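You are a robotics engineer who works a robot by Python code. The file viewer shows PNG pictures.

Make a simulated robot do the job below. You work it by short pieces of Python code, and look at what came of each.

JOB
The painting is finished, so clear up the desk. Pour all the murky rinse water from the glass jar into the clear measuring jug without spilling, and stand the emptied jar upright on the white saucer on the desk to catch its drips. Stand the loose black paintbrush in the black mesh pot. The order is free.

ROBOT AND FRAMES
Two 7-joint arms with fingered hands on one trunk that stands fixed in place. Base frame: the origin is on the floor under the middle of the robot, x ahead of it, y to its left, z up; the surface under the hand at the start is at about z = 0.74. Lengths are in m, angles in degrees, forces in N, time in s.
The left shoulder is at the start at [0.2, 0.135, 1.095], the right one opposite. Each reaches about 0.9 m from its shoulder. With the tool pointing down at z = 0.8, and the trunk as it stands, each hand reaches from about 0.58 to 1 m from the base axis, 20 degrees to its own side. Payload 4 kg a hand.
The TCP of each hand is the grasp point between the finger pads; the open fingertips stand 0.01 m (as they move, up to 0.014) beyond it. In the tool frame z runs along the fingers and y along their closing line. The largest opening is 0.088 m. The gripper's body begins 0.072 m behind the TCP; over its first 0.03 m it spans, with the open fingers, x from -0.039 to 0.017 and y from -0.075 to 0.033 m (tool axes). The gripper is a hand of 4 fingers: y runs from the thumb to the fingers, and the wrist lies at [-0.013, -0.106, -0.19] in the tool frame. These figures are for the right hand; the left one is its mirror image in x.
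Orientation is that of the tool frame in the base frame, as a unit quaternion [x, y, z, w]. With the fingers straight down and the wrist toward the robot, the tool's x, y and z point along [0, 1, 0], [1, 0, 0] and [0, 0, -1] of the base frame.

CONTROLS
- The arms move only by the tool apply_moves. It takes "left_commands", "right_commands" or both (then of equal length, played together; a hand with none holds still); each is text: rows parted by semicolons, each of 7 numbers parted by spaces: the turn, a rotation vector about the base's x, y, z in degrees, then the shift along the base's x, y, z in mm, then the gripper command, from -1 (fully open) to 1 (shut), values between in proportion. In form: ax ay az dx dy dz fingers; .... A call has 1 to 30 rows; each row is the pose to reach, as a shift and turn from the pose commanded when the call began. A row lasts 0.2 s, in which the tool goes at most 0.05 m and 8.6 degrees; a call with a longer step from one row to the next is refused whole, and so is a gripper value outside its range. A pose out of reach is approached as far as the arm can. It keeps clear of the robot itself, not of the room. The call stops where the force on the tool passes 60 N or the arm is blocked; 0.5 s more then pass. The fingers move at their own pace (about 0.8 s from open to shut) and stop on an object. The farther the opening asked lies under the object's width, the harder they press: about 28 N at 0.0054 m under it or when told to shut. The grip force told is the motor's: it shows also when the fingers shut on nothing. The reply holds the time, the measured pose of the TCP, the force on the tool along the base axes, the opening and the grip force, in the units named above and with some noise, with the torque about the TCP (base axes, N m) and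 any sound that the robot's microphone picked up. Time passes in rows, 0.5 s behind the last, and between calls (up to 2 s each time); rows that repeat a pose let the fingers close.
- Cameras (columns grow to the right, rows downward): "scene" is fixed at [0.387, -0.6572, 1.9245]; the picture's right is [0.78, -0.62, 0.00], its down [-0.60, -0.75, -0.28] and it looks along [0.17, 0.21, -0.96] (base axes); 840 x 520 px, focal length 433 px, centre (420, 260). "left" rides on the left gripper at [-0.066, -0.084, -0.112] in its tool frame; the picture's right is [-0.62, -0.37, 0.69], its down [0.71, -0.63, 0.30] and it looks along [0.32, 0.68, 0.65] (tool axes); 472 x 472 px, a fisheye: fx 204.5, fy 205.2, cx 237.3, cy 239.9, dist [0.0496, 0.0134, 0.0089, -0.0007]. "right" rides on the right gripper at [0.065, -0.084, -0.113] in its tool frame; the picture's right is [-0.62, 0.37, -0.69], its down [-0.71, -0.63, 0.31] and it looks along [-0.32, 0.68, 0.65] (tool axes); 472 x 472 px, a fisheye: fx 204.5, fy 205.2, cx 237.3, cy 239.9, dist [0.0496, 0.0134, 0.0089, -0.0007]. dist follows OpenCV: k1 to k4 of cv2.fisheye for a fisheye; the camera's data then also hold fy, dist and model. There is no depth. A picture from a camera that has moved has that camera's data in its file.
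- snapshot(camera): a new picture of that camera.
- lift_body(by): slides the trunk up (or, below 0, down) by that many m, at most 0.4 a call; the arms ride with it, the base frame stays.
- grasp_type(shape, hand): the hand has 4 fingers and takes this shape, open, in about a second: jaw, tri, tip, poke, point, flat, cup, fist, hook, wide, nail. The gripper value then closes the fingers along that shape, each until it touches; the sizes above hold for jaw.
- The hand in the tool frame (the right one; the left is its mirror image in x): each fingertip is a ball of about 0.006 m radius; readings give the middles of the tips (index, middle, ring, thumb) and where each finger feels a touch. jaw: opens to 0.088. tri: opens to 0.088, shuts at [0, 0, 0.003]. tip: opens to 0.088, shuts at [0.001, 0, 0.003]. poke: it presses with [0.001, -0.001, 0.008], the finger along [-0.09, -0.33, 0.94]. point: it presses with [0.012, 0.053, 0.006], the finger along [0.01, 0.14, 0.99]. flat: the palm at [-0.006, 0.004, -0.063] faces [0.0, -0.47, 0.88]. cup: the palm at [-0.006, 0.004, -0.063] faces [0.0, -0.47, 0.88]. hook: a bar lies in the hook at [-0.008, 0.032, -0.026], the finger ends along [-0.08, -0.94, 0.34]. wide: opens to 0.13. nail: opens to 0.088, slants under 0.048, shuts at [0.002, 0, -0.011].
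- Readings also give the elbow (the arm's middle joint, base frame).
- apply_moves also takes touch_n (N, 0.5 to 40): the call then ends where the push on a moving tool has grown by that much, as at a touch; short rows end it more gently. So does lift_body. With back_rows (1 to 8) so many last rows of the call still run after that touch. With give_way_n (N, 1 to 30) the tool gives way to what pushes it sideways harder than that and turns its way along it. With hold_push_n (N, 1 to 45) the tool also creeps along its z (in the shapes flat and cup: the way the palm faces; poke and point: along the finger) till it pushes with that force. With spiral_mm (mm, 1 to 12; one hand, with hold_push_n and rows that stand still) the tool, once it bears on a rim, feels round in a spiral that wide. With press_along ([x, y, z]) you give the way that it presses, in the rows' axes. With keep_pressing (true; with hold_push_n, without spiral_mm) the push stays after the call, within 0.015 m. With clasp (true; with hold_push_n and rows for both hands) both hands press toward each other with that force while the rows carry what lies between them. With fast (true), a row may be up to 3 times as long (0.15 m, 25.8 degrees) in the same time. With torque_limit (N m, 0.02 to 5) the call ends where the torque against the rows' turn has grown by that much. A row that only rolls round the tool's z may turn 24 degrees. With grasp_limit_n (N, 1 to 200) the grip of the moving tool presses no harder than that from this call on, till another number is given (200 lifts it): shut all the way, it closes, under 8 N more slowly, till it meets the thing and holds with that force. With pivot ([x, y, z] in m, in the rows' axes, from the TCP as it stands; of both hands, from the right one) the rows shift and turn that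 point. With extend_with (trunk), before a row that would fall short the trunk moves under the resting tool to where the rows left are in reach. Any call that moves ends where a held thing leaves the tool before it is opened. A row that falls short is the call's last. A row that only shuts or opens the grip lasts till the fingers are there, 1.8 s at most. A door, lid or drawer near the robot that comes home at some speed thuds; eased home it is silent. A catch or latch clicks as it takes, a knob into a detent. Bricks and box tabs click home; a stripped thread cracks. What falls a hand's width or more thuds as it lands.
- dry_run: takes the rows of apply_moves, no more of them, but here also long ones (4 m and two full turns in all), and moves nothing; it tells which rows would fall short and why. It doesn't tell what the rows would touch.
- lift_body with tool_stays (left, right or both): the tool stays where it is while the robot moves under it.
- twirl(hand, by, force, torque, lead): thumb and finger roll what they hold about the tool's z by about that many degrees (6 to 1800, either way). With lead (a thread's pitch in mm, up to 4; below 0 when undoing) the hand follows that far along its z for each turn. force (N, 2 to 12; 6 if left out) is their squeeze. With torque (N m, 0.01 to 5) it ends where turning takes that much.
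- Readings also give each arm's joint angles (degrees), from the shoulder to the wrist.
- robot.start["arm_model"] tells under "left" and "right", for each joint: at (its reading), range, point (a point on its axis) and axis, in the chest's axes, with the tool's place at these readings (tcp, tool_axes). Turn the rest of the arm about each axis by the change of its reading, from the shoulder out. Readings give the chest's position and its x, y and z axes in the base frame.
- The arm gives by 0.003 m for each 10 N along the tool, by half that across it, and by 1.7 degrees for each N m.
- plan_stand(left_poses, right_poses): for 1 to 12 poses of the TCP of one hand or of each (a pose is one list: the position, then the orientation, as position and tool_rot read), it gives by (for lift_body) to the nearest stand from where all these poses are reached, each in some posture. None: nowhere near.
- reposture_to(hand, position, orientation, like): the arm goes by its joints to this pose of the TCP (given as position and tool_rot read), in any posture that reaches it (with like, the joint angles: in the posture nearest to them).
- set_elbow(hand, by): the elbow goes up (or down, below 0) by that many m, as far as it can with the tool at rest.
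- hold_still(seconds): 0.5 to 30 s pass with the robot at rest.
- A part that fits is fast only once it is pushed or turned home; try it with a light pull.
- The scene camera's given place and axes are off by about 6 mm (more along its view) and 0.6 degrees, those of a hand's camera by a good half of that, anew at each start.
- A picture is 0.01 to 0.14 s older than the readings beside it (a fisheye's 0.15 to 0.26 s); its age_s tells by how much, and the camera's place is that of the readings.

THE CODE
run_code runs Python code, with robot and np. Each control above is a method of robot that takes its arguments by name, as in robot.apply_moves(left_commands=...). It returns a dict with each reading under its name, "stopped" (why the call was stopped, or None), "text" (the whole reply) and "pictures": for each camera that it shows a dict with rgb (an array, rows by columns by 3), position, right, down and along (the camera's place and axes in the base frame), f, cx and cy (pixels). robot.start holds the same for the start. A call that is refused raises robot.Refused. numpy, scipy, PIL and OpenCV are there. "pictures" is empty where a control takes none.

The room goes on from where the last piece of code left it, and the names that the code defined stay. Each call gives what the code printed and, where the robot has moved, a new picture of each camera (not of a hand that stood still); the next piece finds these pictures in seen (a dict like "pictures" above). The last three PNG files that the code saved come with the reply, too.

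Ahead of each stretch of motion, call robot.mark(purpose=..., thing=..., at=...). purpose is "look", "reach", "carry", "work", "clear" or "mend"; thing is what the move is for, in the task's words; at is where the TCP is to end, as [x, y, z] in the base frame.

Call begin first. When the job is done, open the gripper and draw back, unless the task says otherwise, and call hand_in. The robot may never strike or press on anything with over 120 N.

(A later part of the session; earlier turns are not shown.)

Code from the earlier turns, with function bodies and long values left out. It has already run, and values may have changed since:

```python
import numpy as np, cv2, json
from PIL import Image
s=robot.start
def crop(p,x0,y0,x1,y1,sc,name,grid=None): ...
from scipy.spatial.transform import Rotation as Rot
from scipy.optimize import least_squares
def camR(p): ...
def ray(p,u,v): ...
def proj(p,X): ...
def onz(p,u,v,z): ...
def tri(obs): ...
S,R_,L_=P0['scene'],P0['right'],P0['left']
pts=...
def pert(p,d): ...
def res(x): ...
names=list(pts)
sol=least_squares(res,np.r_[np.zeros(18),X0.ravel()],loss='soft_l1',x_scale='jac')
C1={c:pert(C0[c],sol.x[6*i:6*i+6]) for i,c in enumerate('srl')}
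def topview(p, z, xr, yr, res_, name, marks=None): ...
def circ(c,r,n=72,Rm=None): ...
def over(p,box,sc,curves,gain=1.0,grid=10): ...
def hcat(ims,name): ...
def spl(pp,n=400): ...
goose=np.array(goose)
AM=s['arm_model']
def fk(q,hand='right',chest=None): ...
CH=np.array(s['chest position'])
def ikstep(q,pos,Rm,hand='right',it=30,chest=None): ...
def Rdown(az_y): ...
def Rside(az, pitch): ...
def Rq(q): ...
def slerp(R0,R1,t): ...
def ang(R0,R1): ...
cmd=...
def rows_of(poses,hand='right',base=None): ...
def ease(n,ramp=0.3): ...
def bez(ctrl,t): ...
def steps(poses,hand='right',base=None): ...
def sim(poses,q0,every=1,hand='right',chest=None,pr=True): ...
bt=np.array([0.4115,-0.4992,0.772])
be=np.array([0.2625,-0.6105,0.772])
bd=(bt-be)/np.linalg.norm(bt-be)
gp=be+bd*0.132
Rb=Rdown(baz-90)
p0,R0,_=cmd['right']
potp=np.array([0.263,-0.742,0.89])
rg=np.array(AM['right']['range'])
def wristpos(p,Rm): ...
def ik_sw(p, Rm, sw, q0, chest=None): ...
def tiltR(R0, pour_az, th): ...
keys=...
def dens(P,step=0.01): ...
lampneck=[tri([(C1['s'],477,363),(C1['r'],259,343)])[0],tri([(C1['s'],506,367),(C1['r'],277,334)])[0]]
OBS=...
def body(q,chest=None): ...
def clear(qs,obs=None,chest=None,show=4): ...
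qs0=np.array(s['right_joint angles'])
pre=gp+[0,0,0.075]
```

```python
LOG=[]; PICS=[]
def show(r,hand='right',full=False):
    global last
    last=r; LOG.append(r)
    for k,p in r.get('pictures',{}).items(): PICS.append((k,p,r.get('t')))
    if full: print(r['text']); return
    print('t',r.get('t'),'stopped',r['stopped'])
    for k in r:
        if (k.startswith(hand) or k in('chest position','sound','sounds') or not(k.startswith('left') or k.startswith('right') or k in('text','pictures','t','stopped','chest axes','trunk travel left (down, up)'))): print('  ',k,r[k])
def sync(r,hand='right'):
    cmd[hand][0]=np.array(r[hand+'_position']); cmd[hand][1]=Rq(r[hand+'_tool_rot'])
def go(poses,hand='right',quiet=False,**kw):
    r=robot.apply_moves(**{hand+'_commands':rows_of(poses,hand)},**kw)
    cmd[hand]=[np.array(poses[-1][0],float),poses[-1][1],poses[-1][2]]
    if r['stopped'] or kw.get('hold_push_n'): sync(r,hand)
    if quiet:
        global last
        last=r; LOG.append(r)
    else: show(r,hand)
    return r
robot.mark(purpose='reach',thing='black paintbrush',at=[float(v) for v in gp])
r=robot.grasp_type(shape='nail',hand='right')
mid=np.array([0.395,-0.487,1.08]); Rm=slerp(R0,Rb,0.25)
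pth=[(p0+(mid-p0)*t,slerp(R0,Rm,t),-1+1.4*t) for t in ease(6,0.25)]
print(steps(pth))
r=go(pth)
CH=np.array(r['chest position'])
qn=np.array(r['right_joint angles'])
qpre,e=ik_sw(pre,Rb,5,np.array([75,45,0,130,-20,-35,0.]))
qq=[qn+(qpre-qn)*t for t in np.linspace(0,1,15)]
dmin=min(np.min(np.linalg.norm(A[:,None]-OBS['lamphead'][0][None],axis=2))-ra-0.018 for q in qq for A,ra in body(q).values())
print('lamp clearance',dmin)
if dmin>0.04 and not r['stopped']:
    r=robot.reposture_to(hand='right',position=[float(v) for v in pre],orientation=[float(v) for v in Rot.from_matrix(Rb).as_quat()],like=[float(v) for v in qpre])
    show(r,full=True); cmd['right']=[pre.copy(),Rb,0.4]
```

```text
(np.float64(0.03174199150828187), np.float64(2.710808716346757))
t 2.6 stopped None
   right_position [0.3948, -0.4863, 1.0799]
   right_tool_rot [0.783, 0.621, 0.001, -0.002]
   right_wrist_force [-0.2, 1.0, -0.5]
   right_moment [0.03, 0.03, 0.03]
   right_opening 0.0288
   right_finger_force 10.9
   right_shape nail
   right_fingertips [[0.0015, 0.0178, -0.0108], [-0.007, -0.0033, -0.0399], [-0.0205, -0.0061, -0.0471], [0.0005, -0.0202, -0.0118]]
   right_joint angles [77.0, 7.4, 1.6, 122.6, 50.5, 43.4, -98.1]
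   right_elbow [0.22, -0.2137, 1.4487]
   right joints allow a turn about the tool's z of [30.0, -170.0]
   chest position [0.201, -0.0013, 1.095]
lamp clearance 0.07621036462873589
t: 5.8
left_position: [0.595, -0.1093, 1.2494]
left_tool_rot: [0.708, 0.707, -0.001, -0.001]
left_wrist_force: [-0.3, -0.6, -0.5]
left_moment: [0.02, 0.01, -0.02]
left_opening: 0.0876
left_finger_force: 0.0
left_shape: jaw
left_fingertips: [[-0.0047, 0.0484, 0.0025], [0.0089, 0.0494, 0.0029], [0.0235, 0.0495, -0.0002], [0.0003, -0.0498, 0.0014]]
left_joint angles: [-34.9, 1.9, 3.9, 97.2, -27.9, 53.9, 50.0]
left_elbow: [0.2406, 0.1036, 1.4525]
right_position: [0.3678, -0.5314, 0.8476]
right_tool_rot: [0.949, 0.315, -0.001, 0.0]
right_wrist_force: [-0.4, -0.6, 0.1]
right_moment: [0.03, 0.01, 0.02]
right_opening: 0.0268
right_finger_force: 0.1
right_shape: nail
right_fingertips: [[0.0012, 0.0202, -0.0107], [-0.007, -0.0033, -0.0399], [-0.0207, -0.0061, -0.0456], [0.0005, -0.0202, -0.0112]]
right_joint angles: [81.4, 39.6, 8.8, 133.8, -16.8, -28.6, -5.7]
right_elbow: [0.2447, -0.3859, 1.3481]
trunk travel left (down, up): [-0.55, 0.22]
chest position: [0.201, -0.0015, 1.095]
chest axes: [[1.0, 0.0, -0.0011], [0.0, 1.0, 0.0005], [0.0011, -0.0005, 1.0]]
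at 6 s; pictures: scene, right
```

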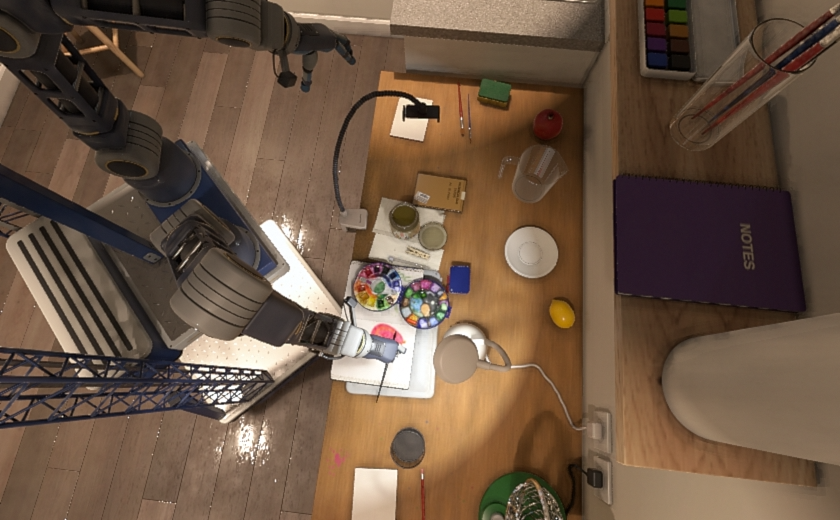

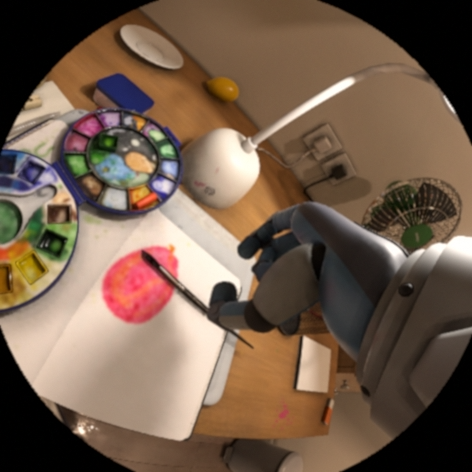

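```python
H1=seen['right']; S1=seen['scene']; rH1=last
print({k:v for k,v in H1.items() if k!='rgb'})
tp=np.array(last['right_position']); tR=Rq(last['right_tool_rot'])
tips=np.array(last['right_fingertips'])@tR.T+tp
Image.fromarray(over(H1,(90,220,290,380),6,[dens([be,bt]),tips,np.array([gp])])).save('a.png')
crop(H1,20,330,360,460,3.5,'b.png',10)
hcat([over(S1,(340,250,460,410),5,[]),over(H1,(90,15,260,115),5,[])],'c.png')
for k,X in zip(names,sol.x[18:].reshape(-1,3)): print(k,proj(H1,X)[0])
```

```text
{'position': array([ 0.3694, -0.4239,  0.9606]), 'right': array([-0.2776, -0.6667,  0.6917]), 'down': array([-0.9496,  0.0812, -0.3028]), 'along': array([ 0.1458, -0.7409, -0.6556]), 'f': 204.5, 'cx': 237.3, 'cy': 239.9, 'fy': 205.2, 'dist': array([ 0.0496,  0.0134,  0.0089, -0.0007]), 'model': 'fisheye', 'age_s': 0.18}
saucer_c [149.3561  50.2853]
lid_c [10.7371 67.3098]
tissue1 [-179.2816   73.372 ]
tissue2 [-149.5887  146.3442]
tissue3 [-102.2389  203.9603]
label [-71.3376  25.0762]
tab [10.9923  6.1331]
boxc [28.5113 22.6429]
pad1 [-156.6     -68.1941]
pad2 [-137.6549  -31.3765]
pegdot [28.2742 98.6029]
knot [172.2896 248.6001]
bluedot [275.3241 281.1431]
bk1 [189.3137 441.6536]
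bk2 [243.203  286.9094]
pad3 [297.0491 390.6942]
pad4 [306.2798 335.7688]
brush_tip [142.7325 250.9822]
brush_end [256.0244 349.608 ]
pot_base [288.1754 315.635 ]
pot_rim [333.4651 309.1214]
jar_mouth [-94.0727   3.8313]
at 6 s; pictures: a.png, b.png, c.png
```

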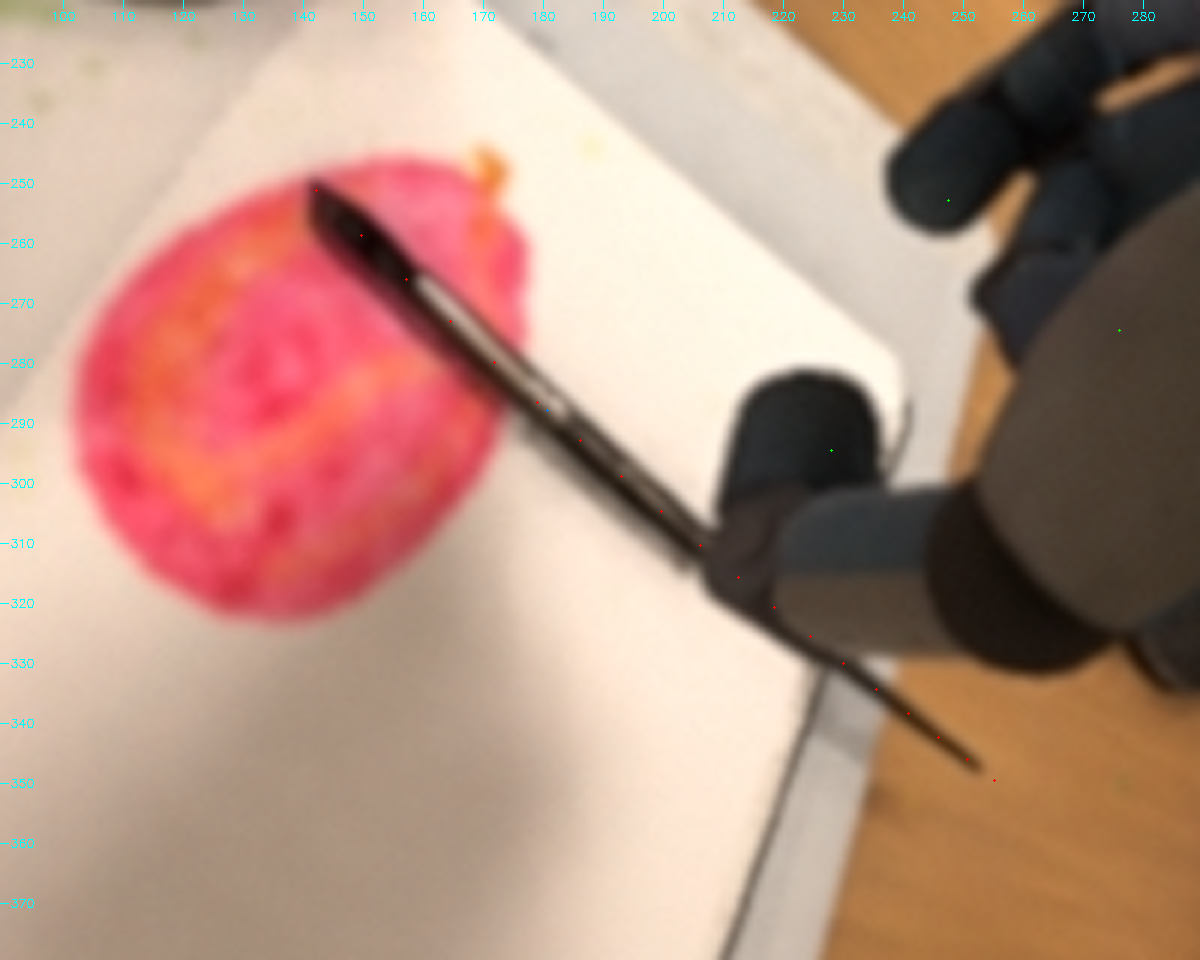

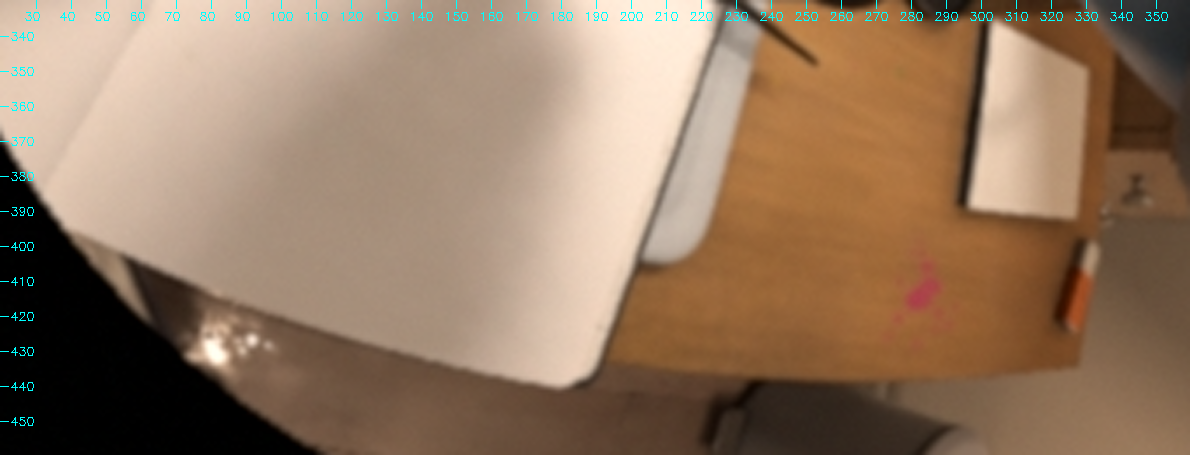

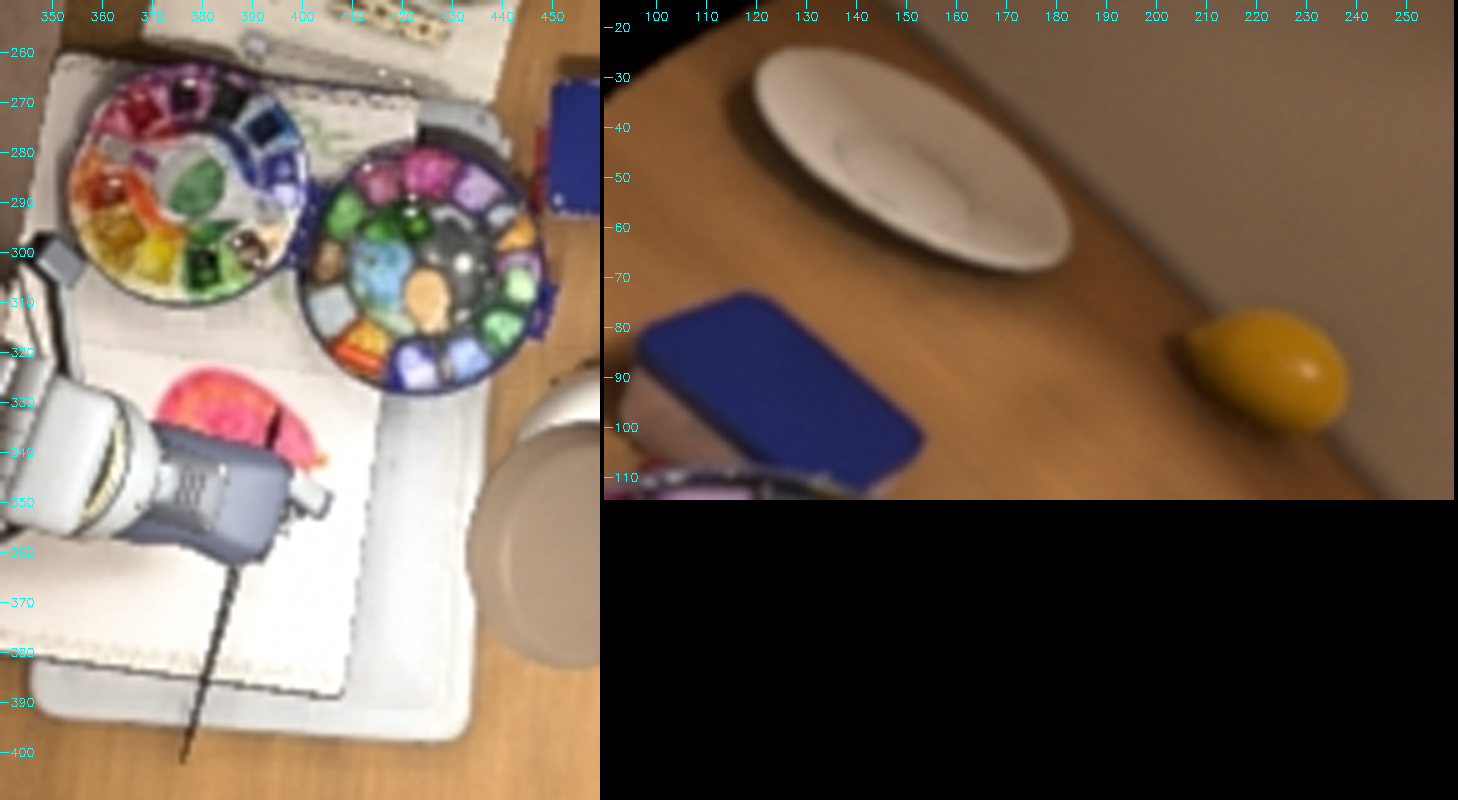

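```python
VIEWS={'s':(S,'s'),'r':(R_,'r'),'l':(L_,'l'),'h1':(H1,'r')}
pts['saucer_c']['h1']=(148.7,48.8); pts['knot']['h1']=(170.8,247.3); pts['brush_tip']['h1']=(141.2,249.3); pts['brush_end']['h1']=(253.3,348)
pts['bk1']['h1']=(186.5,441.5); pts['bk2']['h1']=(241.5,281); pts['pad3']['h1']=(295.6,389.3); pts['pad4']['h1']=(302,333.5)
del pts['pad4']['h1']; del pts['bk2']['h1']
pts['pink']={'s':(337.3,458.5),'h1':(283,414)}
KNOWN=[('h1',tips[0],(245.5,250.5),1.0),('h1',tips[3],(224.5,292),1.5)]
ZK={}
def pertc(p,d):  # error in the camera's own frame
    Rc=camR(p); return pert(p,np.r_[Rc@d[:3],Rc@d[3:]])
def BA(verbose=True):
    global CC,XX_,MOUNT
    names=list(pts); vs=list(VIEWS); nv=len(vs)
    X0=np.array([tri([(VIEWS[c][0],*uv) for c,uv in pts[k].items()])[0] for k in names])
    def cams(x):
        return {v:pertc(VIEWS[v][0],x[6*'srl'.index(VIEWS[v][1]):][:6]+x[18+6*i:24+6*i]) for i,v in enumerate(vs)}
    def res(x):
        cs=cams(x); X=x[18+6*nv:].reshape(-1,3); r=[]
        for k,Xi in zip(names,X):
            for c,uv in pts[k].items(): r+=list((proj(cs[c],Xi)[0]-uv)/0.5)
        for c,Xk,uv,sg in KNOWN: r+=list((proj(cs[c],Xk)[0]-uv)/sg)
        r+=list(x[0:3]/0.4)+list(x[3:6]/4)+list(x[6:9]/0.25)+list(x[9:12]/2.5)+list(x[12:15]/0.25)+list(x[15:18]/2.5)
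        for i,v in enumerate(vs):
            f=0.01 if v=='s' else 1
            r+=list(x[18+6*i:21+6*i]/0.08/f)+list(x[21+6*i:24+6*i]/0.5/f)
        z=lambda k:X[names.index(k)][2]
        r+=[(z('bluedot')-z('tissue1')+0.001)/0.001,(z('tissue2')-z('tissue1'))/0.001,(z('tissue3')-z('tissue1'))/0.001,(z('pink')-z('bluedot'))/0.0005]
        for k,(zz,sg) in ZK.items(): r.append((z(k)-zz)/sg)
        return np.array(r)
    so=least_squares(res,np.r_[np.zeros(18+6*nv),X0.ravel()],loss='soft_l1',x_scale='jac',max_nfev=40)
    CC=cams(so.x); XX_=dict(zip(names,so.x[18+6*nv:].reshape(-1,3))); MOUNT=so.x[:18].reshape(3,6)
    print(MOUNT,so.cost)
    if verbose:
        for k,X in XX_.items(): print(k,X,{c:np.round(proj(CC[c],X)[0]-uv,1).tolist() for c,uv in pts[k].items()})
        print([np.round(proj(CC[c],Xk)[0]-uv,1).tolist() for c,Xk,uv,sg in KNOWN])
BA()
```

```text
[[ 0.1305 -0.5122  0.1919 -4.3068 -0.0484  2.3399]
 [-0.1972  0.0022 -0.0716  1.7012  0.9941 -0.607 ]
 [-0.0811 -0.125  -0.1065 -0.8064 -0.305   5.4905]] 14.303492077737022
saucer_c [ 0.8414 -0.5599  0.7522] {'s': [-0.3, -0.1], 'r': [0.8, -0.2], 'l': [0.0, -0.1], 'h1': [-0.0, 0.2]}
lid_c [ 0.6583 -0.349   0.7533] {'s': [0.0, 0.3], 'r': [-0.2, -0.3], 'l': [-0.1, -0.1]}
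tissue1 [ 0.6214 -0.1608  0.7495] {'s': [0.4, 0.2], 'r': [-0.3, 0.4], 'l': [-0.7, 0.1]}
tissue2 [ 0.5335 -0.2281  0.7495] {'s': [0.1, -0.2], 'r': [-0.3, 0.1], 'l': [0.0, -0.2]}
tissue3 [ 0.4772 -0.2838  0.7494] {'s': [-0.1, 0.2], 'r': [0.0, -0.2], 'l': [0.0, -0.0]}
label [ 0.7075 -0.2381  0.7602] {'s': [-0.2, 0.3], 'r': [0.3, -0.1], 'l': [-0.2, 0.1]}
tab [ 0.8051 -0.3095  0.7598] {'s': [0.1, -0.1], 'r': [0.1, -0.0], 'l': [0.1, 0.2]}
boxc [ 0.7697 -0.3445  0.7586] {'s': [0.0, -0.3], 'r': [0.2, 0.2], 'l': [0.1, 0.2]}
pad1 [ 0.9394 -0.0022  0.7632] {'s': [0.1, -0.1], 'r': [0.2, -0.1], 'l': [0.2, 0.2]}
pad2 [ 0.8285 -0.0956  0.7593] {'s': [0.3, -0.0], 'r': [-0.2, -0.3], 'l': [0.2, 0.1]}
pegdot [ 0.6049 -0.3807  0.7541] {'s': [0.2, -0.0], 'l': [0.0, -0.1], 'r': [-0.3, -0.0]}
knot [ 0.4105 -0.5343  0.7699] {'s': [-0.2, 0.1], 'r': [0.1, 0.1], 'h1': [-0.1, -0.1]}
bluedot [ 0.3328 -0.7262  0.7482] {'s': [0.1, 0.0], 'r': [-0.2, -0.0]}
bk1 [ 0.2034 -0.4866  0.7595] {'s': [-0.7, -0.2], 'r': [-0.4, -0.1], 'h1': [0.2, -0.4]}
bk2 [ 0.3454 -0.635   0.7582] {'s': [-0.0, 0.0], 'r': [0.0, -0.0]}
pad3 [ 0.1273 -0.6982  0.754 ] {'s': [0.3, -0.0], 'r': [0.1, 0.0], 'h1': [-0.0, 0.2]}
pad4 [ 0.2074 -0.7661  0.7593] {'s': [0.2, -0.1], 'r': [-0.1, 0.2]}
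brush_tip [ 0.411  -0.4988  0.7741] {'s': [0.0, -0.1], 'r': [0.0, 0.3], 'h1': [-0.1, -0.0]}
brush_end [ 0.2625 -0.61    0.7718] {'s': [-0.0, 0.1], 'r': [0.1, -0.2], 'h1': [0.0, 0.1]}
pot_base [ 0.2615 -0.7423  0.7465] {'s': [0.1, -0.0], 'r': [-0.1, 0.1]}
pot_rim [ 0.2638 -0.7397  0.8374] {'s': [-0.2, 0.1], 'r': [0.1, -0.2]}
jar_mouth [ 0.6178 -0.2724  0.8283] {'s': [-0.9, -0.1], 'r': [0.3, 0.3], 'l': [-0.2, -0.1]}
pink [ 0.1047 -0.6548  0.7481] {'s': [0.0, -0.1], 'h1': [0.2, 0.0]}
[[-0.3, 0.2], [0.8, 0.1]]
at 6 s; pictures: none, as the robot has not moved
```

```python
bt=XX_['brush_tip'].copy(); be=XX_['brush_end'].copy(); bd=(bt-be)/np.linalg.norm(bt-be)
for uv in [(160,266.5),(183,288),(205,309)]:
    X=onz(CC['h1'],*uv,0.7735); print(X,(X-be)@bd,np.cross(bd,X-be)[2])
gp=be+bd*0.127
g=gp-Rb@np.array([0.001,0,0]); g[2]=0.773
pa=cmd['right'][0].copy()
robot.mark(purpose='reach',thing='black paintbrush',at=[float(g[0]),float(g[1]),0.765])
pth=[(bez([pa,[g[0],g[1],0.80],g],t),Rb,0.4+0.17*min(1,1.5*t)) for t in ease(5)]
r=go(pth,quiet=True)
r=go([(g-[0,0,0.003*i],Rb,0.57) for i in range(1,6)],touch_n=3)
```

```text
[ 0.3916 -0.515   0.7735] 0.1602849341656898 -0.0012931657186712048
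[ 0.3652 -0.5346  0.7735] 0.12738042249000134 -0.0012472313426825782
[ 0.3365 -0.5543  0.7735] 0.09265331674703176 0.0002562635014815434
t 8.5 stopped None
   right_position [0.3631, -0.5352, 0.758]
   right_tool_rot [0.949, 0.315, -0.001, 0.0]
   right_wrist_force [0.3, 0.6, -0.2]
   right_moment [0.0, 0.01, 0.03]
   right_opening 0.0178
   right_finger_force 0.1
   right_shape nail
   right_fingertips [[0.0022, 0.015, -0.0102], [-0.007, -0.0033, -0.0399], [-0.0204, -0.0059, -0.0468], [0.0026, -0.0157, -0.0117]]
   right_joint angles [79.4, 55.4, 5.3, 128.5, -16.0, -39.1, -8.8]
   right_elbow [0.2623, -0.4448, 1.2707]
   right joints allow a turn about the tool's z of [360.0, -40.0]
   chest position [0.201, -0.0016, 1.095]
at 9 s; pictures: scene, right
```

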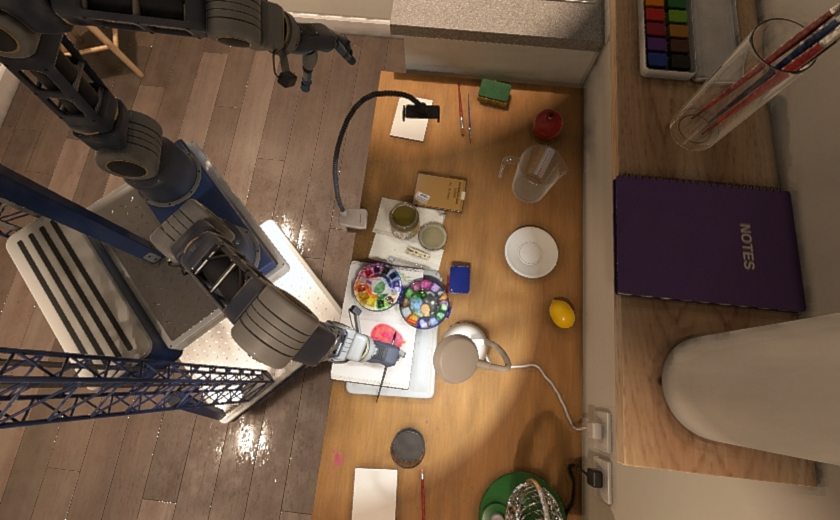

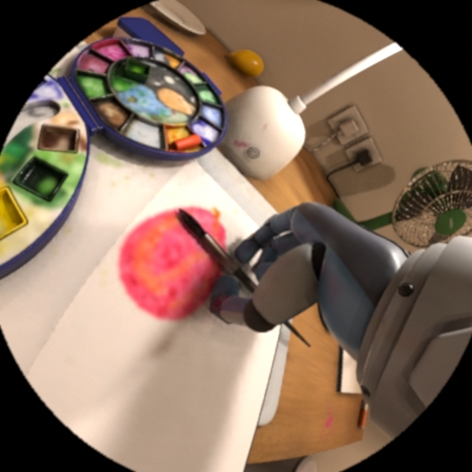

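```python
H2=seen['right']; rH2=last
tp=np.array(last['right_position']); tR=Rq(last['right_tool_rot'])
tips2=np.array(last['right_fingertips'])@tR.T+tp
H2c=pertc(H2,MOUNT[1])
Image.fromarray(over(H2c,(160,190,330,360),7,[dens([be,bt]),tips2,np.array([gp,XX_['knot']])],gain=1.15)).save('a.png')
for k in ['knot','brush_tip','brush_end','pink','pad3','saucer_c']: print(k,proj(H2c,XX_[k])[0])
crop(H2,240,340,380,472,6,'b.png',10)
```

```text
knot [219.8987 211.0777]
brush_tip [182.4807 206.6994]
brush_end [314.4881 349.4607]
pink [332.0598 425.3252]
pad3 [342.8327 395.1807]
saucer_c [169.7573  11.4551]
at 9 s; pictures: a.png, b.png
```

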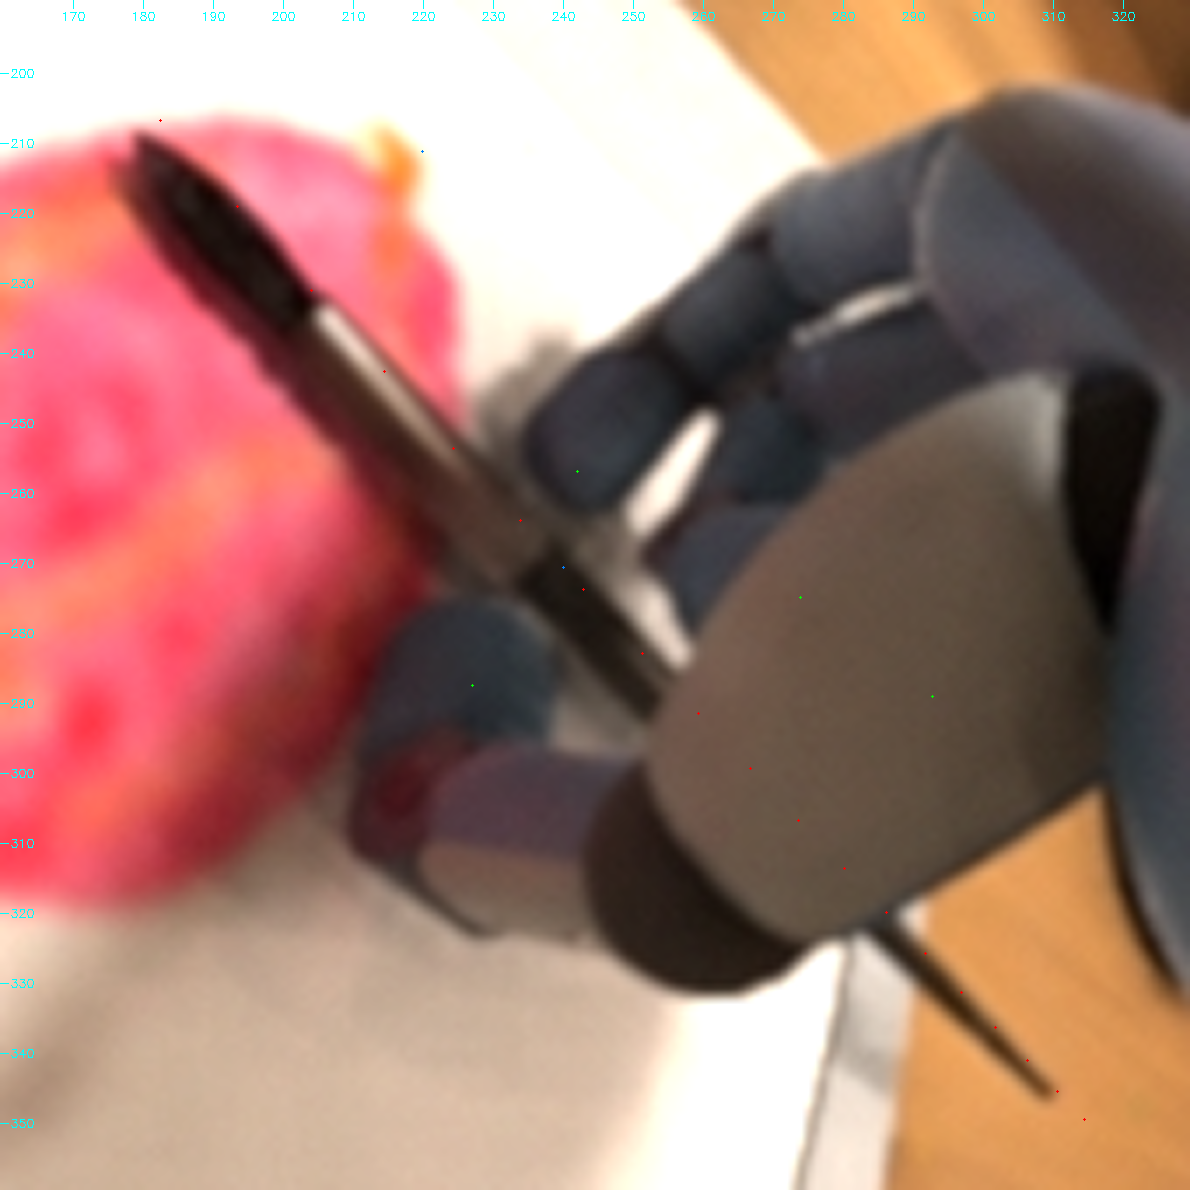

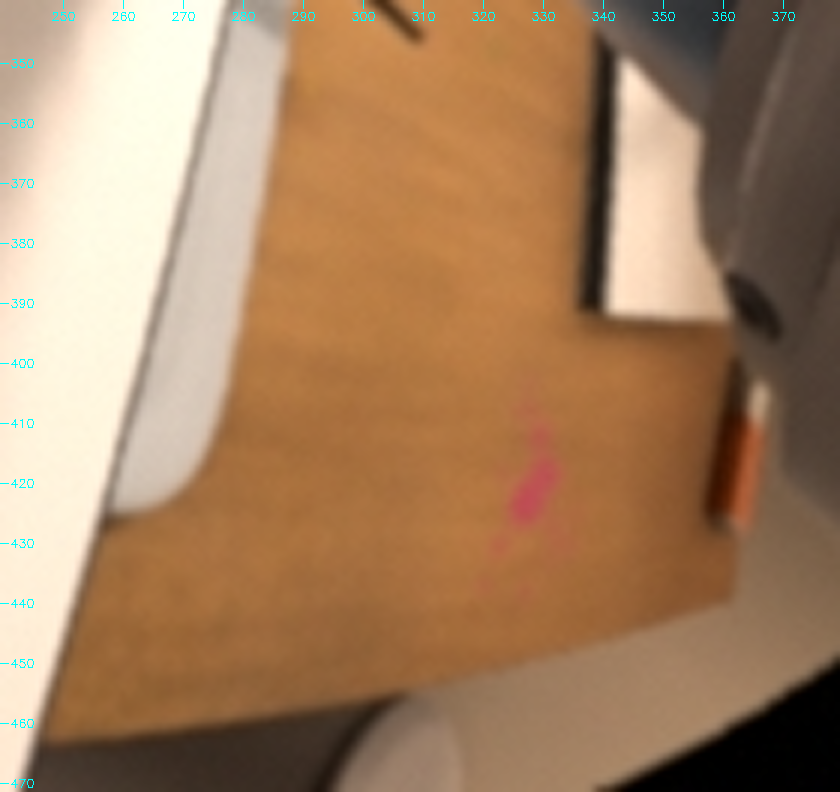

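```python
VIEWS['h2']=(H2,'r')
pts['knot']['h2']=(215.7,212.3); pts['brush_tip']['h2']=(178.7,208.5); pts['brush_end']['h2']=(310,346.5); pts['pink']['h2']=(328.3,421.3); pts['pad3']['h2']=(340.5,392)
pts['ferr0']={'h1':(158.3,266),'h2':(203.5,234.5)}
KNOWN+= [('h2',tips2[0],(242.7,254.5),1.0),('h2',tips2[3],(226.5,286),1.5)]
BA()
bt=XX_['brush_tip'].copy(); be=XX_['brush_end'].copy(); bd=(bt-be)/np.linalg.norm(bt-be)
tm=(tips2[0]+tips2[3])/2
print(tm,(tm-be)@bd,np.cross(bd,tm-be))
```

```text
[[ 0.0621 -0.4236  0.1096 -3.3335  0.2934 -2.2231]
 [-0.2105  0.0965 -0.1475  1.5021  1.8052 -0.3221]
 [-0.083  -0.1254 -0.1726 -0.7078 -0.4985  6.8811]] 30.317530372569614
saucer_c [ 0.8453 -0.5622  0.748 ] {'s': [-0.5, -0.3], 'r': [0.6, -0.3], 'l': [-0.1, -0.1], 'h1': [0.2, 0.5]}
lid_c [ 0.6609 -0.3505  0.7478] {'s': [0.0, 0.3], 'r': [-0.2, -0.2], 'l': [-0.1, -0.1]}
tissue1 [ 0.6234 -0.1609  0.7438] {'s': [0.4, 0.2], 'r': [-0.3, 0.4], 'l': [-0.6, 0.1]}
tissue2 [ 0.5349 -0.2289  0.7437] {'s': [0.1, -0.2], 'r': [-0.3, 0.1], 'l': [0.0, -0.2]}
tissue3 [ 0.4782 -0.285   0.7437] {'s': [-0.1, 0.1], 'r': [0.0, -0.2], 'l': [0.0, -0.0]}
label [ 0.7103 -0.2387  0.7547] {'s': [-0.2, 0.3], 'r': [0.3, -0.1], 'l': [-0.2, 0.1]}
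tab [ 0.8088 -0.3106  0.7544] {'s': [0.1, -0.1], 'r': [0.1, -0.0], 'l': [0.1, 0.1]}
boxc [ 0.7731 -0.3459  0.7533] {'s': [0.0, -0.4], 'r': [0.2, 0.2], 'l': [0.1, 0.1]}
pad1 [ 0.9438 -0.0008  0.7574] {'s': [0.1, -0.1], 'r': [0.1, -0.1], 'l': [0.2, 0.2]}
pad2 [ 0.8322 -0.095   0.7536] {'s': [0.3, -0.1], 'r': [-0.2, -0.2], 'l': [0.3, 0.1]}
pegdot [ 0.6071 -0.3826  0.7486] {'s': [0.1, -0.0], 'l': [0.0, -0.1], 'r': [-0.3, -0.0]}
knot [ 0.4116 -0.5381  0.762 ] {'s': [0.1, 0.3], 'r': [0.2, 0.1], 'h1': [-0.5, 0.2], 'h2': [0.2, -0.2]}
bluedot [ 0.333  -0.7313  0.7425] {'s': [0.1, 0.1], 'r': [-0.2, -0.1]}
bk1 [ 0.202  -0.4889  0.7551] {'s': [-1.1, -0.3], 'r': [-0.7, 0.0], 'h1': [0.2, -0.5]}
bk2 [ 0.3456 -0.6392  0.7527] {'s': [-0.0, 0.0], 'r': [0.0, -0.0]}
pad3 [ 0.1261 -0.7027  0.7501] {'s': [0.1, -0.1], 'r': [0.2, 0.1], 'h1': [0.1, -0.2], 'h2': [-0.1, 0.4]}
pad4 [ 0.2065 -0.7714  0.7544] {'s': [0.1, -0.1], 'r': [-0.1, 0.1]}
brush_tip [ 0.4124 -0.502   0.7654] {'s': [0.3, -0.0], 'r': [0.1, 0.2], 'h1': [-0.5, 0.2], 'h2': [0.2, -0.0]}
brush_end [ 0.2616 -0.6142  0.7661] {'s': [-0.1, 0.3], 'r': [0.1, -0.1], 'h1': [-0.4, -0.2], 'h2': [0.3, 0.2]}
pot_base [ 0.2611 -0.7474  0.7414] {'s': [0.0, -0.0], 'r': [-0.0, 0.0]}
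pot_rim [ 0.2634 -0.7446  0.833 ] {'s': [-0.3, 0.1], 'r': [0.2, -0.3]}
jar_mouth [ 0.6198 -0.2732  0.8235] {'s': [-1.0, -0.1], 'r': [0.3, 0.4], 'l': [-0.2, -0.1]}
pink [ 0.1028 -0.6597  0.7424] {'s': [0.0, 0.0], 'h1': [-0.2, -0.6], 'h2': [0.5, 0.5]}
ferr0 [ 0.3932 -0.5173  0.7654] {'h1': [0.0, 0.0], 'h2': [-0.0, -0.0]}
[[0.8, -0.2], [1.7, 0.3], [-1.6, 0.4], [-0.5, -0.8]]
[ 0.3648 -0.5335  0.7689] 0.13101320122629212 [ 0.002  -0.0027  0.0032]
at 9 s; pictures: none, as the robot has not moved
```

```python
pa=cmd['right'][0].copy(); pb=pa+Rb[:,1]*0.002
r=go([(pb,Rb,0.57)]*4+[(pb,Rb,1.0)]*3,hold_push_n=3,grasp_limit_n=5)
print(r['text'][-600:])
```

```text
t 10.4 stopped None
   right_position [0.3646, -0.536, 0.7558]
   right_tool_rot [0.949, 0.315, -0.001, 0.0]
   right_wrist_force [1.3, 0.0, 2.3]
   right_mean force [0.3, -0.55, 2.62]
   right_moment [0.0, 0.0, 0.01]
   right_opening 0.0078
   right_finger_force 5.0
   right_shape nail
   right_fingertips [[0.0043, 0.0057, -0.0112], [-0.007, -0.0033, -0.0399], [-0.0204, -0.0059, -0.0468], [0.0027, -0.0154, -0.0114]]
   right_touch [[0.0062, 0.007, -0.0054], None, None, [0.0011, -0.01, -0.0078]]
   right_joint angles [79.3, 55.9, 5.3, 127.9, -16.0, -39.0, -8.7]
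   right_elbow [0.2608, -0.446, 1.2648]
   right joints allow a turn about the tool's z of [360.0, -40.0]
   chest position [0.201, -0.0015, 1.095]
.01]
right_opening: 0.0078
right_finger_force: 5.0
right_shape: nail
right_fingertips: [[0.0043, 0.0057, -0.0112], [-0.007, -0.0033, -0.0399], [-0.0204, -0.0059, -0.0468], [0.0027, -0.0154, -0.0114]]
right_touch: [[0.0062, 0.007, -0.0054], -, -, [0.0011, -0.01, -0.0078]]
right_joint angles: [79.3, 55.9, 5.3, 127.9, -16.0, -39.0, -8.7]
right_elbow: [0.2608, -0.446, 1.2648]
right joints allow a turn about the tool's z of: [360.0, -40.0]
trunk travel left (down, up): [-0.55, 0.22]
chest position: [0.201, -0.0015, 1.095]
chest axes: [[1.0, 0.0, -0.0011], [0.0, 1.0, 0.0005], [0.0011, -0.0005, 1.0]]
at 10 s; pictures: scene, right
```

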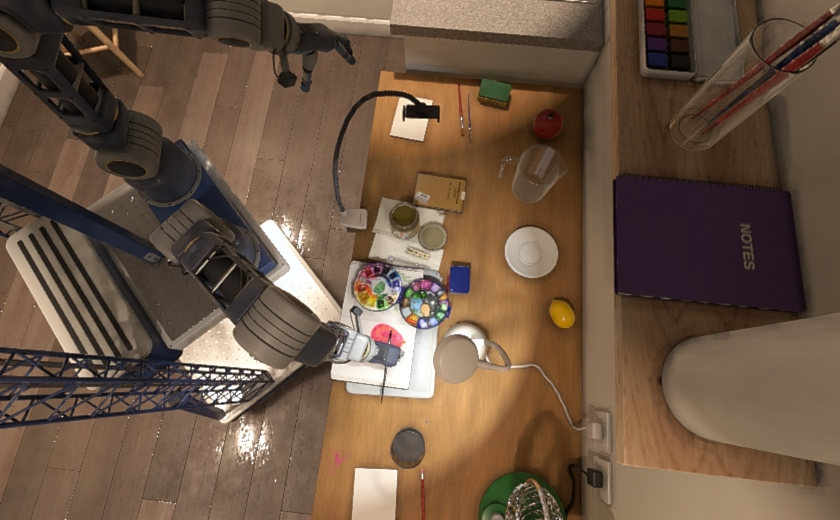

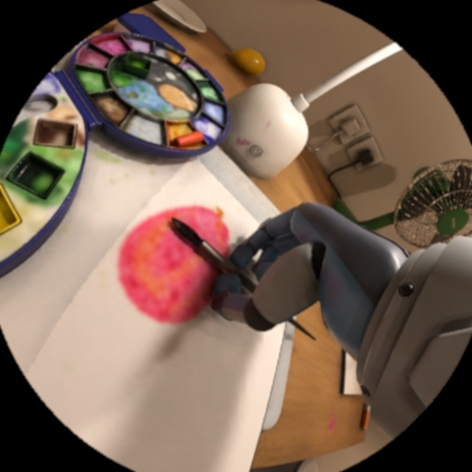

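```python
robot.mark(purpose='carry',thing='black paintbrush',at=[0.263,-0.745,0.88])
pa=cmd['right'][0].copy(); Ra=cmd['right'][1]
r=go([(pa+[0,0,dz],Ra,1.0) for dz in (0.006,0.014,0.022,0.030,0.040,0.052,0.062)])
```

```text
t 12.3 stopped None
   right_position [0.3656, -0.5353, 0.8172]
   right_tool_rot [0.949, 0.315, 0.0, -0.001]
   right_wrist_force [-1.3, -0.2, -0.4]
   right_moment [-0.01, -0.01, -0.02]
   right_opening 0.0006
   right_finger_force 4.9
   right_shape nail
   right_fingertips [[0.0031, 0.0039, -0.0097], [-0.007, -0.0024, -0.0481], [-0.0209, -0.0048, -0.053], [0.002, -0.0113, -0.0104]]
   right_touch [[0.0012, 0.0, -0.0078], None, None, [0.0015, -0.0078, -0.0083]]
   right_joint angles [80.4, 45.0, 6.8, 132.0, -17.3, -32.3, -6.1]
   right_elbow [0.2514, -0.4108, 1.3224]
   right joints allow a turn about the tool's z of [360.0, -30.0]
   chest position [0.201, -0.0015, 1.0949]
at 12 s; pictures: scene, right
```

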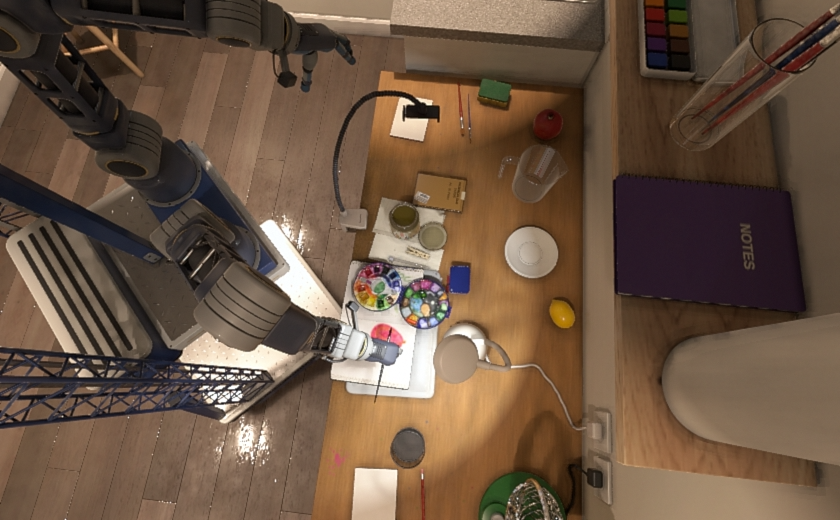

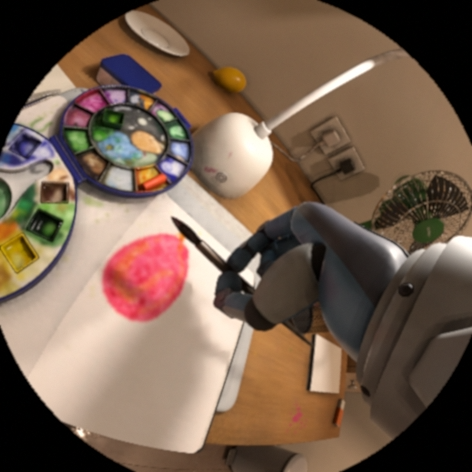

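```python
H3=seen['right']; S3=seen['scene']; rH3=last
H3c=pertc(H3,MOUNT[1]); S3c=dict(CC['s']); S3c['rgb']=S3['rgb']
tp=np.array(last['right_position']); tR=Rq(last['right_tool_rot'])
hcat([over(H3c,(160,200,330,360),5,[]),over(S3c,(360,310,420,410),8,[])],'a.png')
pc=XX_['pot_rim'].copy()
cv_=[circ([0.2625,-0.746,0.835],0.0425),circ([0.2625,-0.746,0.745],0.042)]
hcat([over(CC['s'],(380,418,436,476),11,cv_),over(CC['r'],(124,386,180,444),11,cv_)],'b.png')
```

```text
at 12 s; pictures: a.png, b.png
```

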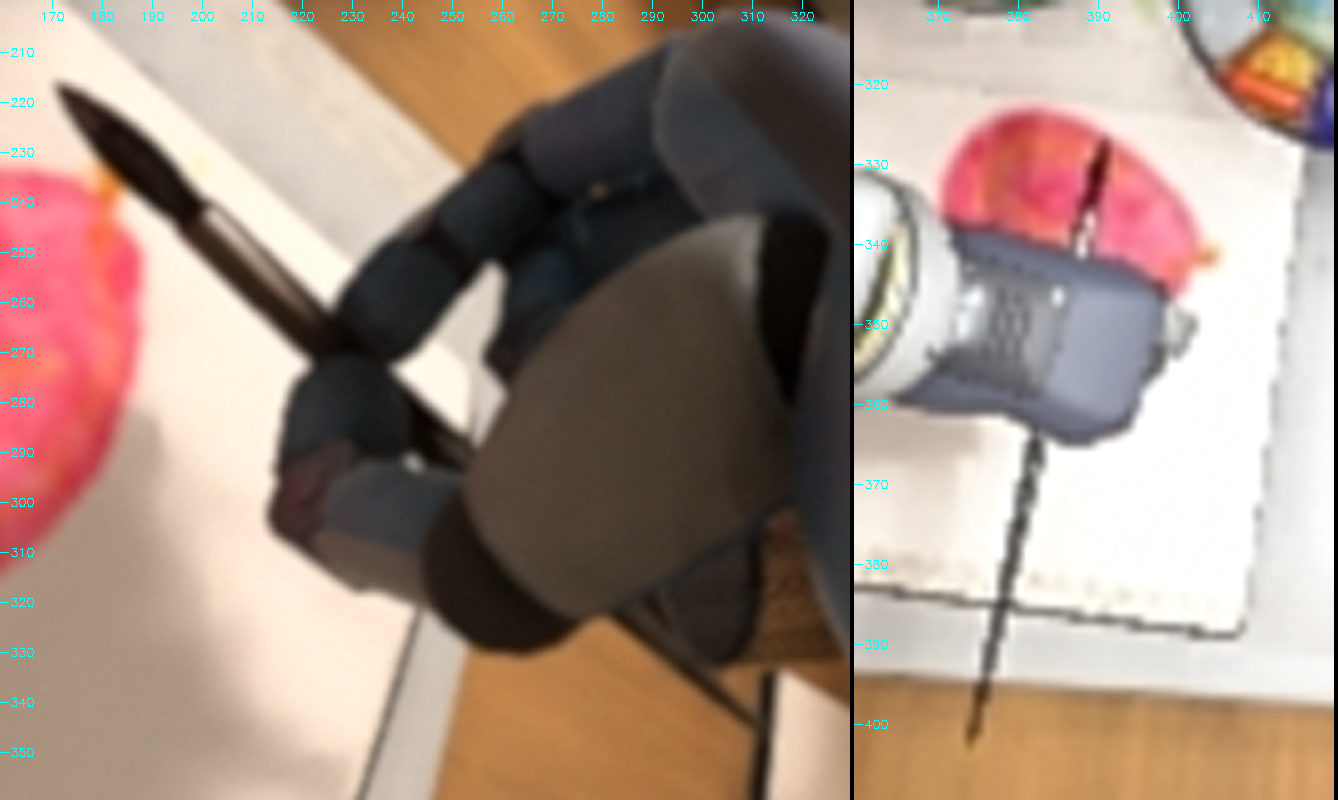

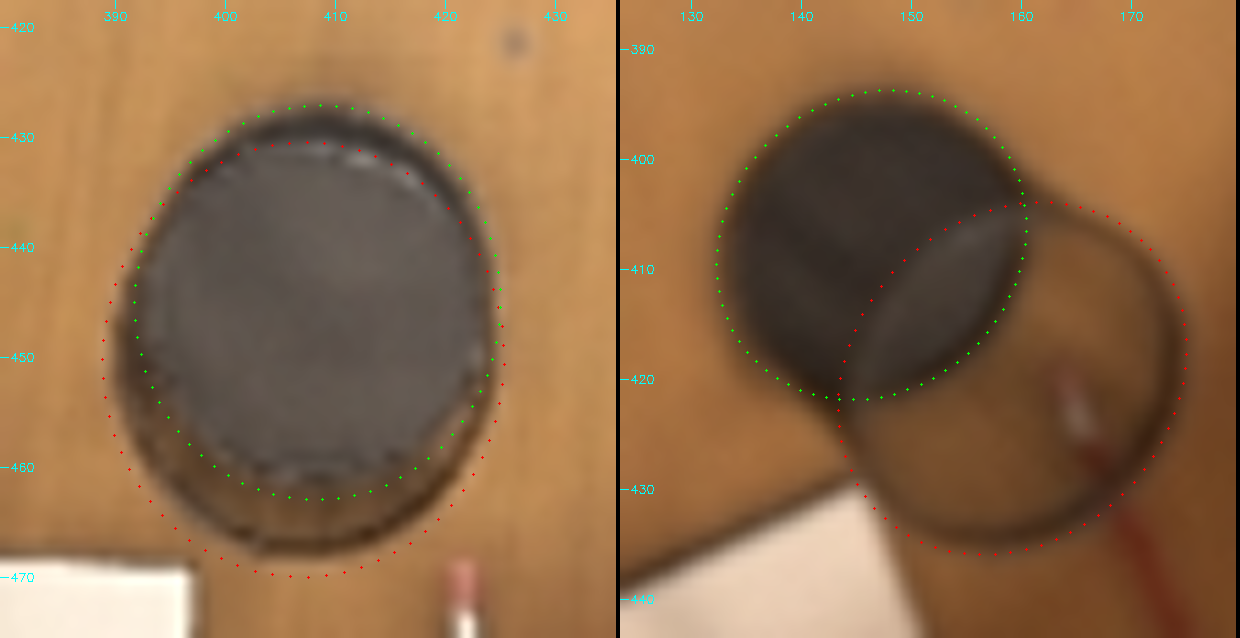

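```python
Xt,e1=tri([(H3c,171,216.5),(S3c,391,326.3)]); Xe,e2=tri([(H3c,312,346),(S3c,373.9,403)])
bt_t=tR.T@(Xt-tp); be_t=tR.T@(Xe-tp); print(bt_t,e1,be_t,e2,np.linalg.norm(Xt-Xe))
pot=np.array([0.2633,-0.745,0.745]); RIM=0.835
Rp=Rside(-42,20)
ax=Rp@(bt_t-be_t); ax/=np.linalg.norm(ax); print('brush axis',ax,np.degrees(np.arccos(ax[2])))
h=np.array([ax[0],ax[1],0]); h/=np.linalg.norm(h)
end_bot=pot-h*0.020+[0,0,0.003]
end_hi=pot+h*0.006+[0,0,RIM+0.018-pot[2]]
p_bot=end_bot-Rp@be_t; p_hi=end_hi-Rp@be_t
pa,Ra,_=cmd['right']
pathA=[(bez([pa,pa+[-0.01,-0.01,0.13],p_hi+[0.01,0.05,0.02],p_hi],t),slerp(Ra,Rp,t),1.0) for t in ease(17,0.25)]
print(steps(pathA),p_hi,p_bot)
o=sim(pathA+[(p_bot,Rp,1)],last['right_joint angles'],4)
print(np.array([np.r_[p+Rm@be_t,np.linalg.norm((p+Rm@be_t-pot)[:2])] for p,Rm,_ in pathA]))
for k in OBS: OBS[k]=(OBS[k][0]-[0,0,0.006],OBS[k][1])
clear([a[0] for a in o])
print(robot.dry_run(right_commands=rows_of(pathA+[(p_bot,Rp,1)]))['text'])
```

```text
[ 0.059  -0.0079 -0.0065] [[-0.3, -0.8], [-0.1, 0.2]] [-0.1288  0.0025 -0.0079] [[0.1, 0.2], [0.1, -0.0]] 0.18815977900979622
brush axis [ 0.2958 -0.1921  0.9357] 20.651377534253072
(np.float64(0.026163044469981807), np.float64(7.295292957268185)) [ 0.3082 -0.7809  0.9714] [ 0.2864 -0.7667  0.8664]
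3 [ 93.  39.  15. 135. -21. -35.   7.] err 0.0000 elbow [ 0.2  -0.39  1.36] wrist [ 0.26 -0.46  1.05]
7 [107.  38.  25. 129. -23. -38.  28.] err 0.0000 elbow [ 0.14 -0.38  1.36] wrist [ 0.23 -0.5   1.07]
11 [111.  46.  30. 118. -13. -43.  42.] err 0.0000 elbow [ 0.12 -0.4   1.33] wrist [ 0.22 -0.55  1.06]
15 [110.  54.  33. 110.  -1. -51.  50.] err 0.0000 elbow [ 0.11 -0.43  1.28] wrist [ 0.24 -0.58  1.03]
17 [111.  68.  29. 107. -10. -60.  51.] err 0.0000 elbow [ 0.09 -0.47  1.2 ] wrist [ 0.22 -0.57  0.92]
[[ 0.2611 -0.6139  0.8293  0.1311]
 [ 0.2562 -0.6115  0.8383  0.1336]
 [ 0.2494 -0.6103  0.8503  0.1354]
 [ 0.2421 -0.6121  0.8622  0.1346]
 [ 0.2357 -0.6174  0.8718  0.1306]
 [ 0.2308 -0.6256  0.8787  0.1237]
 [ 0.2275 -0.6363  0.8832  0.1144]
 [ 0.2258 -0.6489  0.8854  0.1031]
 [ 0.2259 -0.6629  0.8856  0.0902]
 [ 0.2277 -0.6777  0.8841  0.0761]
 [ 0.2314 -0.6928  0.881   0.0612]
 [ 0.2368 -0.7075  0.8765  0.0459]
 [ 0.2439 -0.7215  0.8709  0.0305]
 [ 0.2523 -0.7334  0.8645  0.0159]
 [ 0.2604 -0.742   0.8586  0.0042]
 [ 0.2662 -0.7468  0.8545  0.0034]
 [ 0.2683 -0.7483  0.853   0.006 ]]
[('lamphead', (0.078, 'cam', 12)), ('lampbase', (0.087, 'fing', 0)), ('desk', (0.097, 'hand', 17)), ('lampneck', (0.147, 'cam', 13))]
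every row is in reach
right fingertips at the last pose, as now bent (base frame): [[0.278, -0.764, 0.872], [0.252, -0.733, 0.875], [0.247, -0.725, 0.864], [0.287, -0.752, 0.871]]
at 12 s; pictures: scene
```

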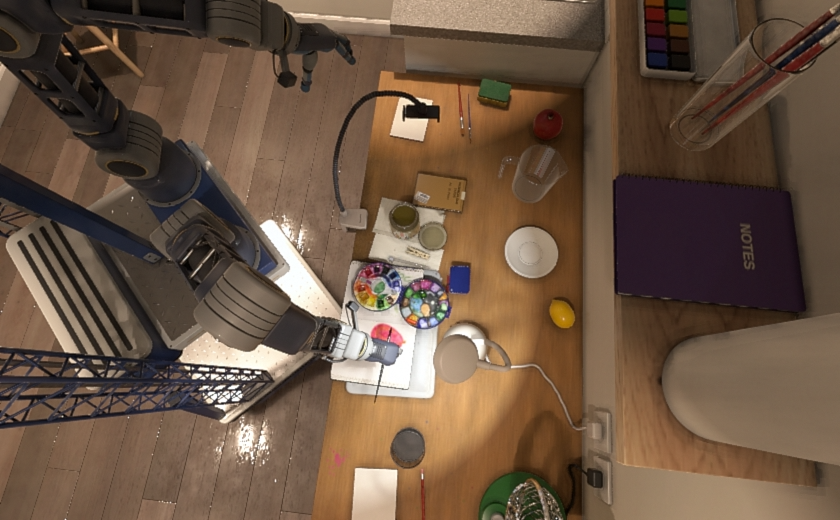

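```python
robot.mark(purpose='carry',thing='black paintbrush',at=[float(v) for v in p_bot])
r=go(pathA)
```

```text
t 16.1 stopped None
   right_position [0.3073, -0.7809, 0.9711]
   right_tool_rot [0.764, -0.294, 0.536, 0.206]
   right_wrist_force [0.5, 1.2, -0.3]
   right_moment [0.0, -0.02, 0.01]
   right_opening 0.0007
   right_finger_force 4.7
   right_shape nail
   right_fingertips [[0.0041, 0.0036, -0.0116], [-0.007, -0.0024, -0.0481], [-0.0208, -0.0034, -0.054], [0.0023, -0.0126, -0.0114]]
   right_touch [[0.0012, -0.001, -0.007], None, None, [0.0013, -0.0066, -0.0082]]
   right_joint angles [107.8, 53.2, 30.2, 110.0, -0.6, -51.6, 53.1]
   right_elbow [0.1258, -0.4361, 1.2849]
   right joints allow a turn about the tool's z of [210.0, -300.0]
   chest position [0.2008, -0.0016, 1.0948]
at 16 s; pictures: scene, right
```

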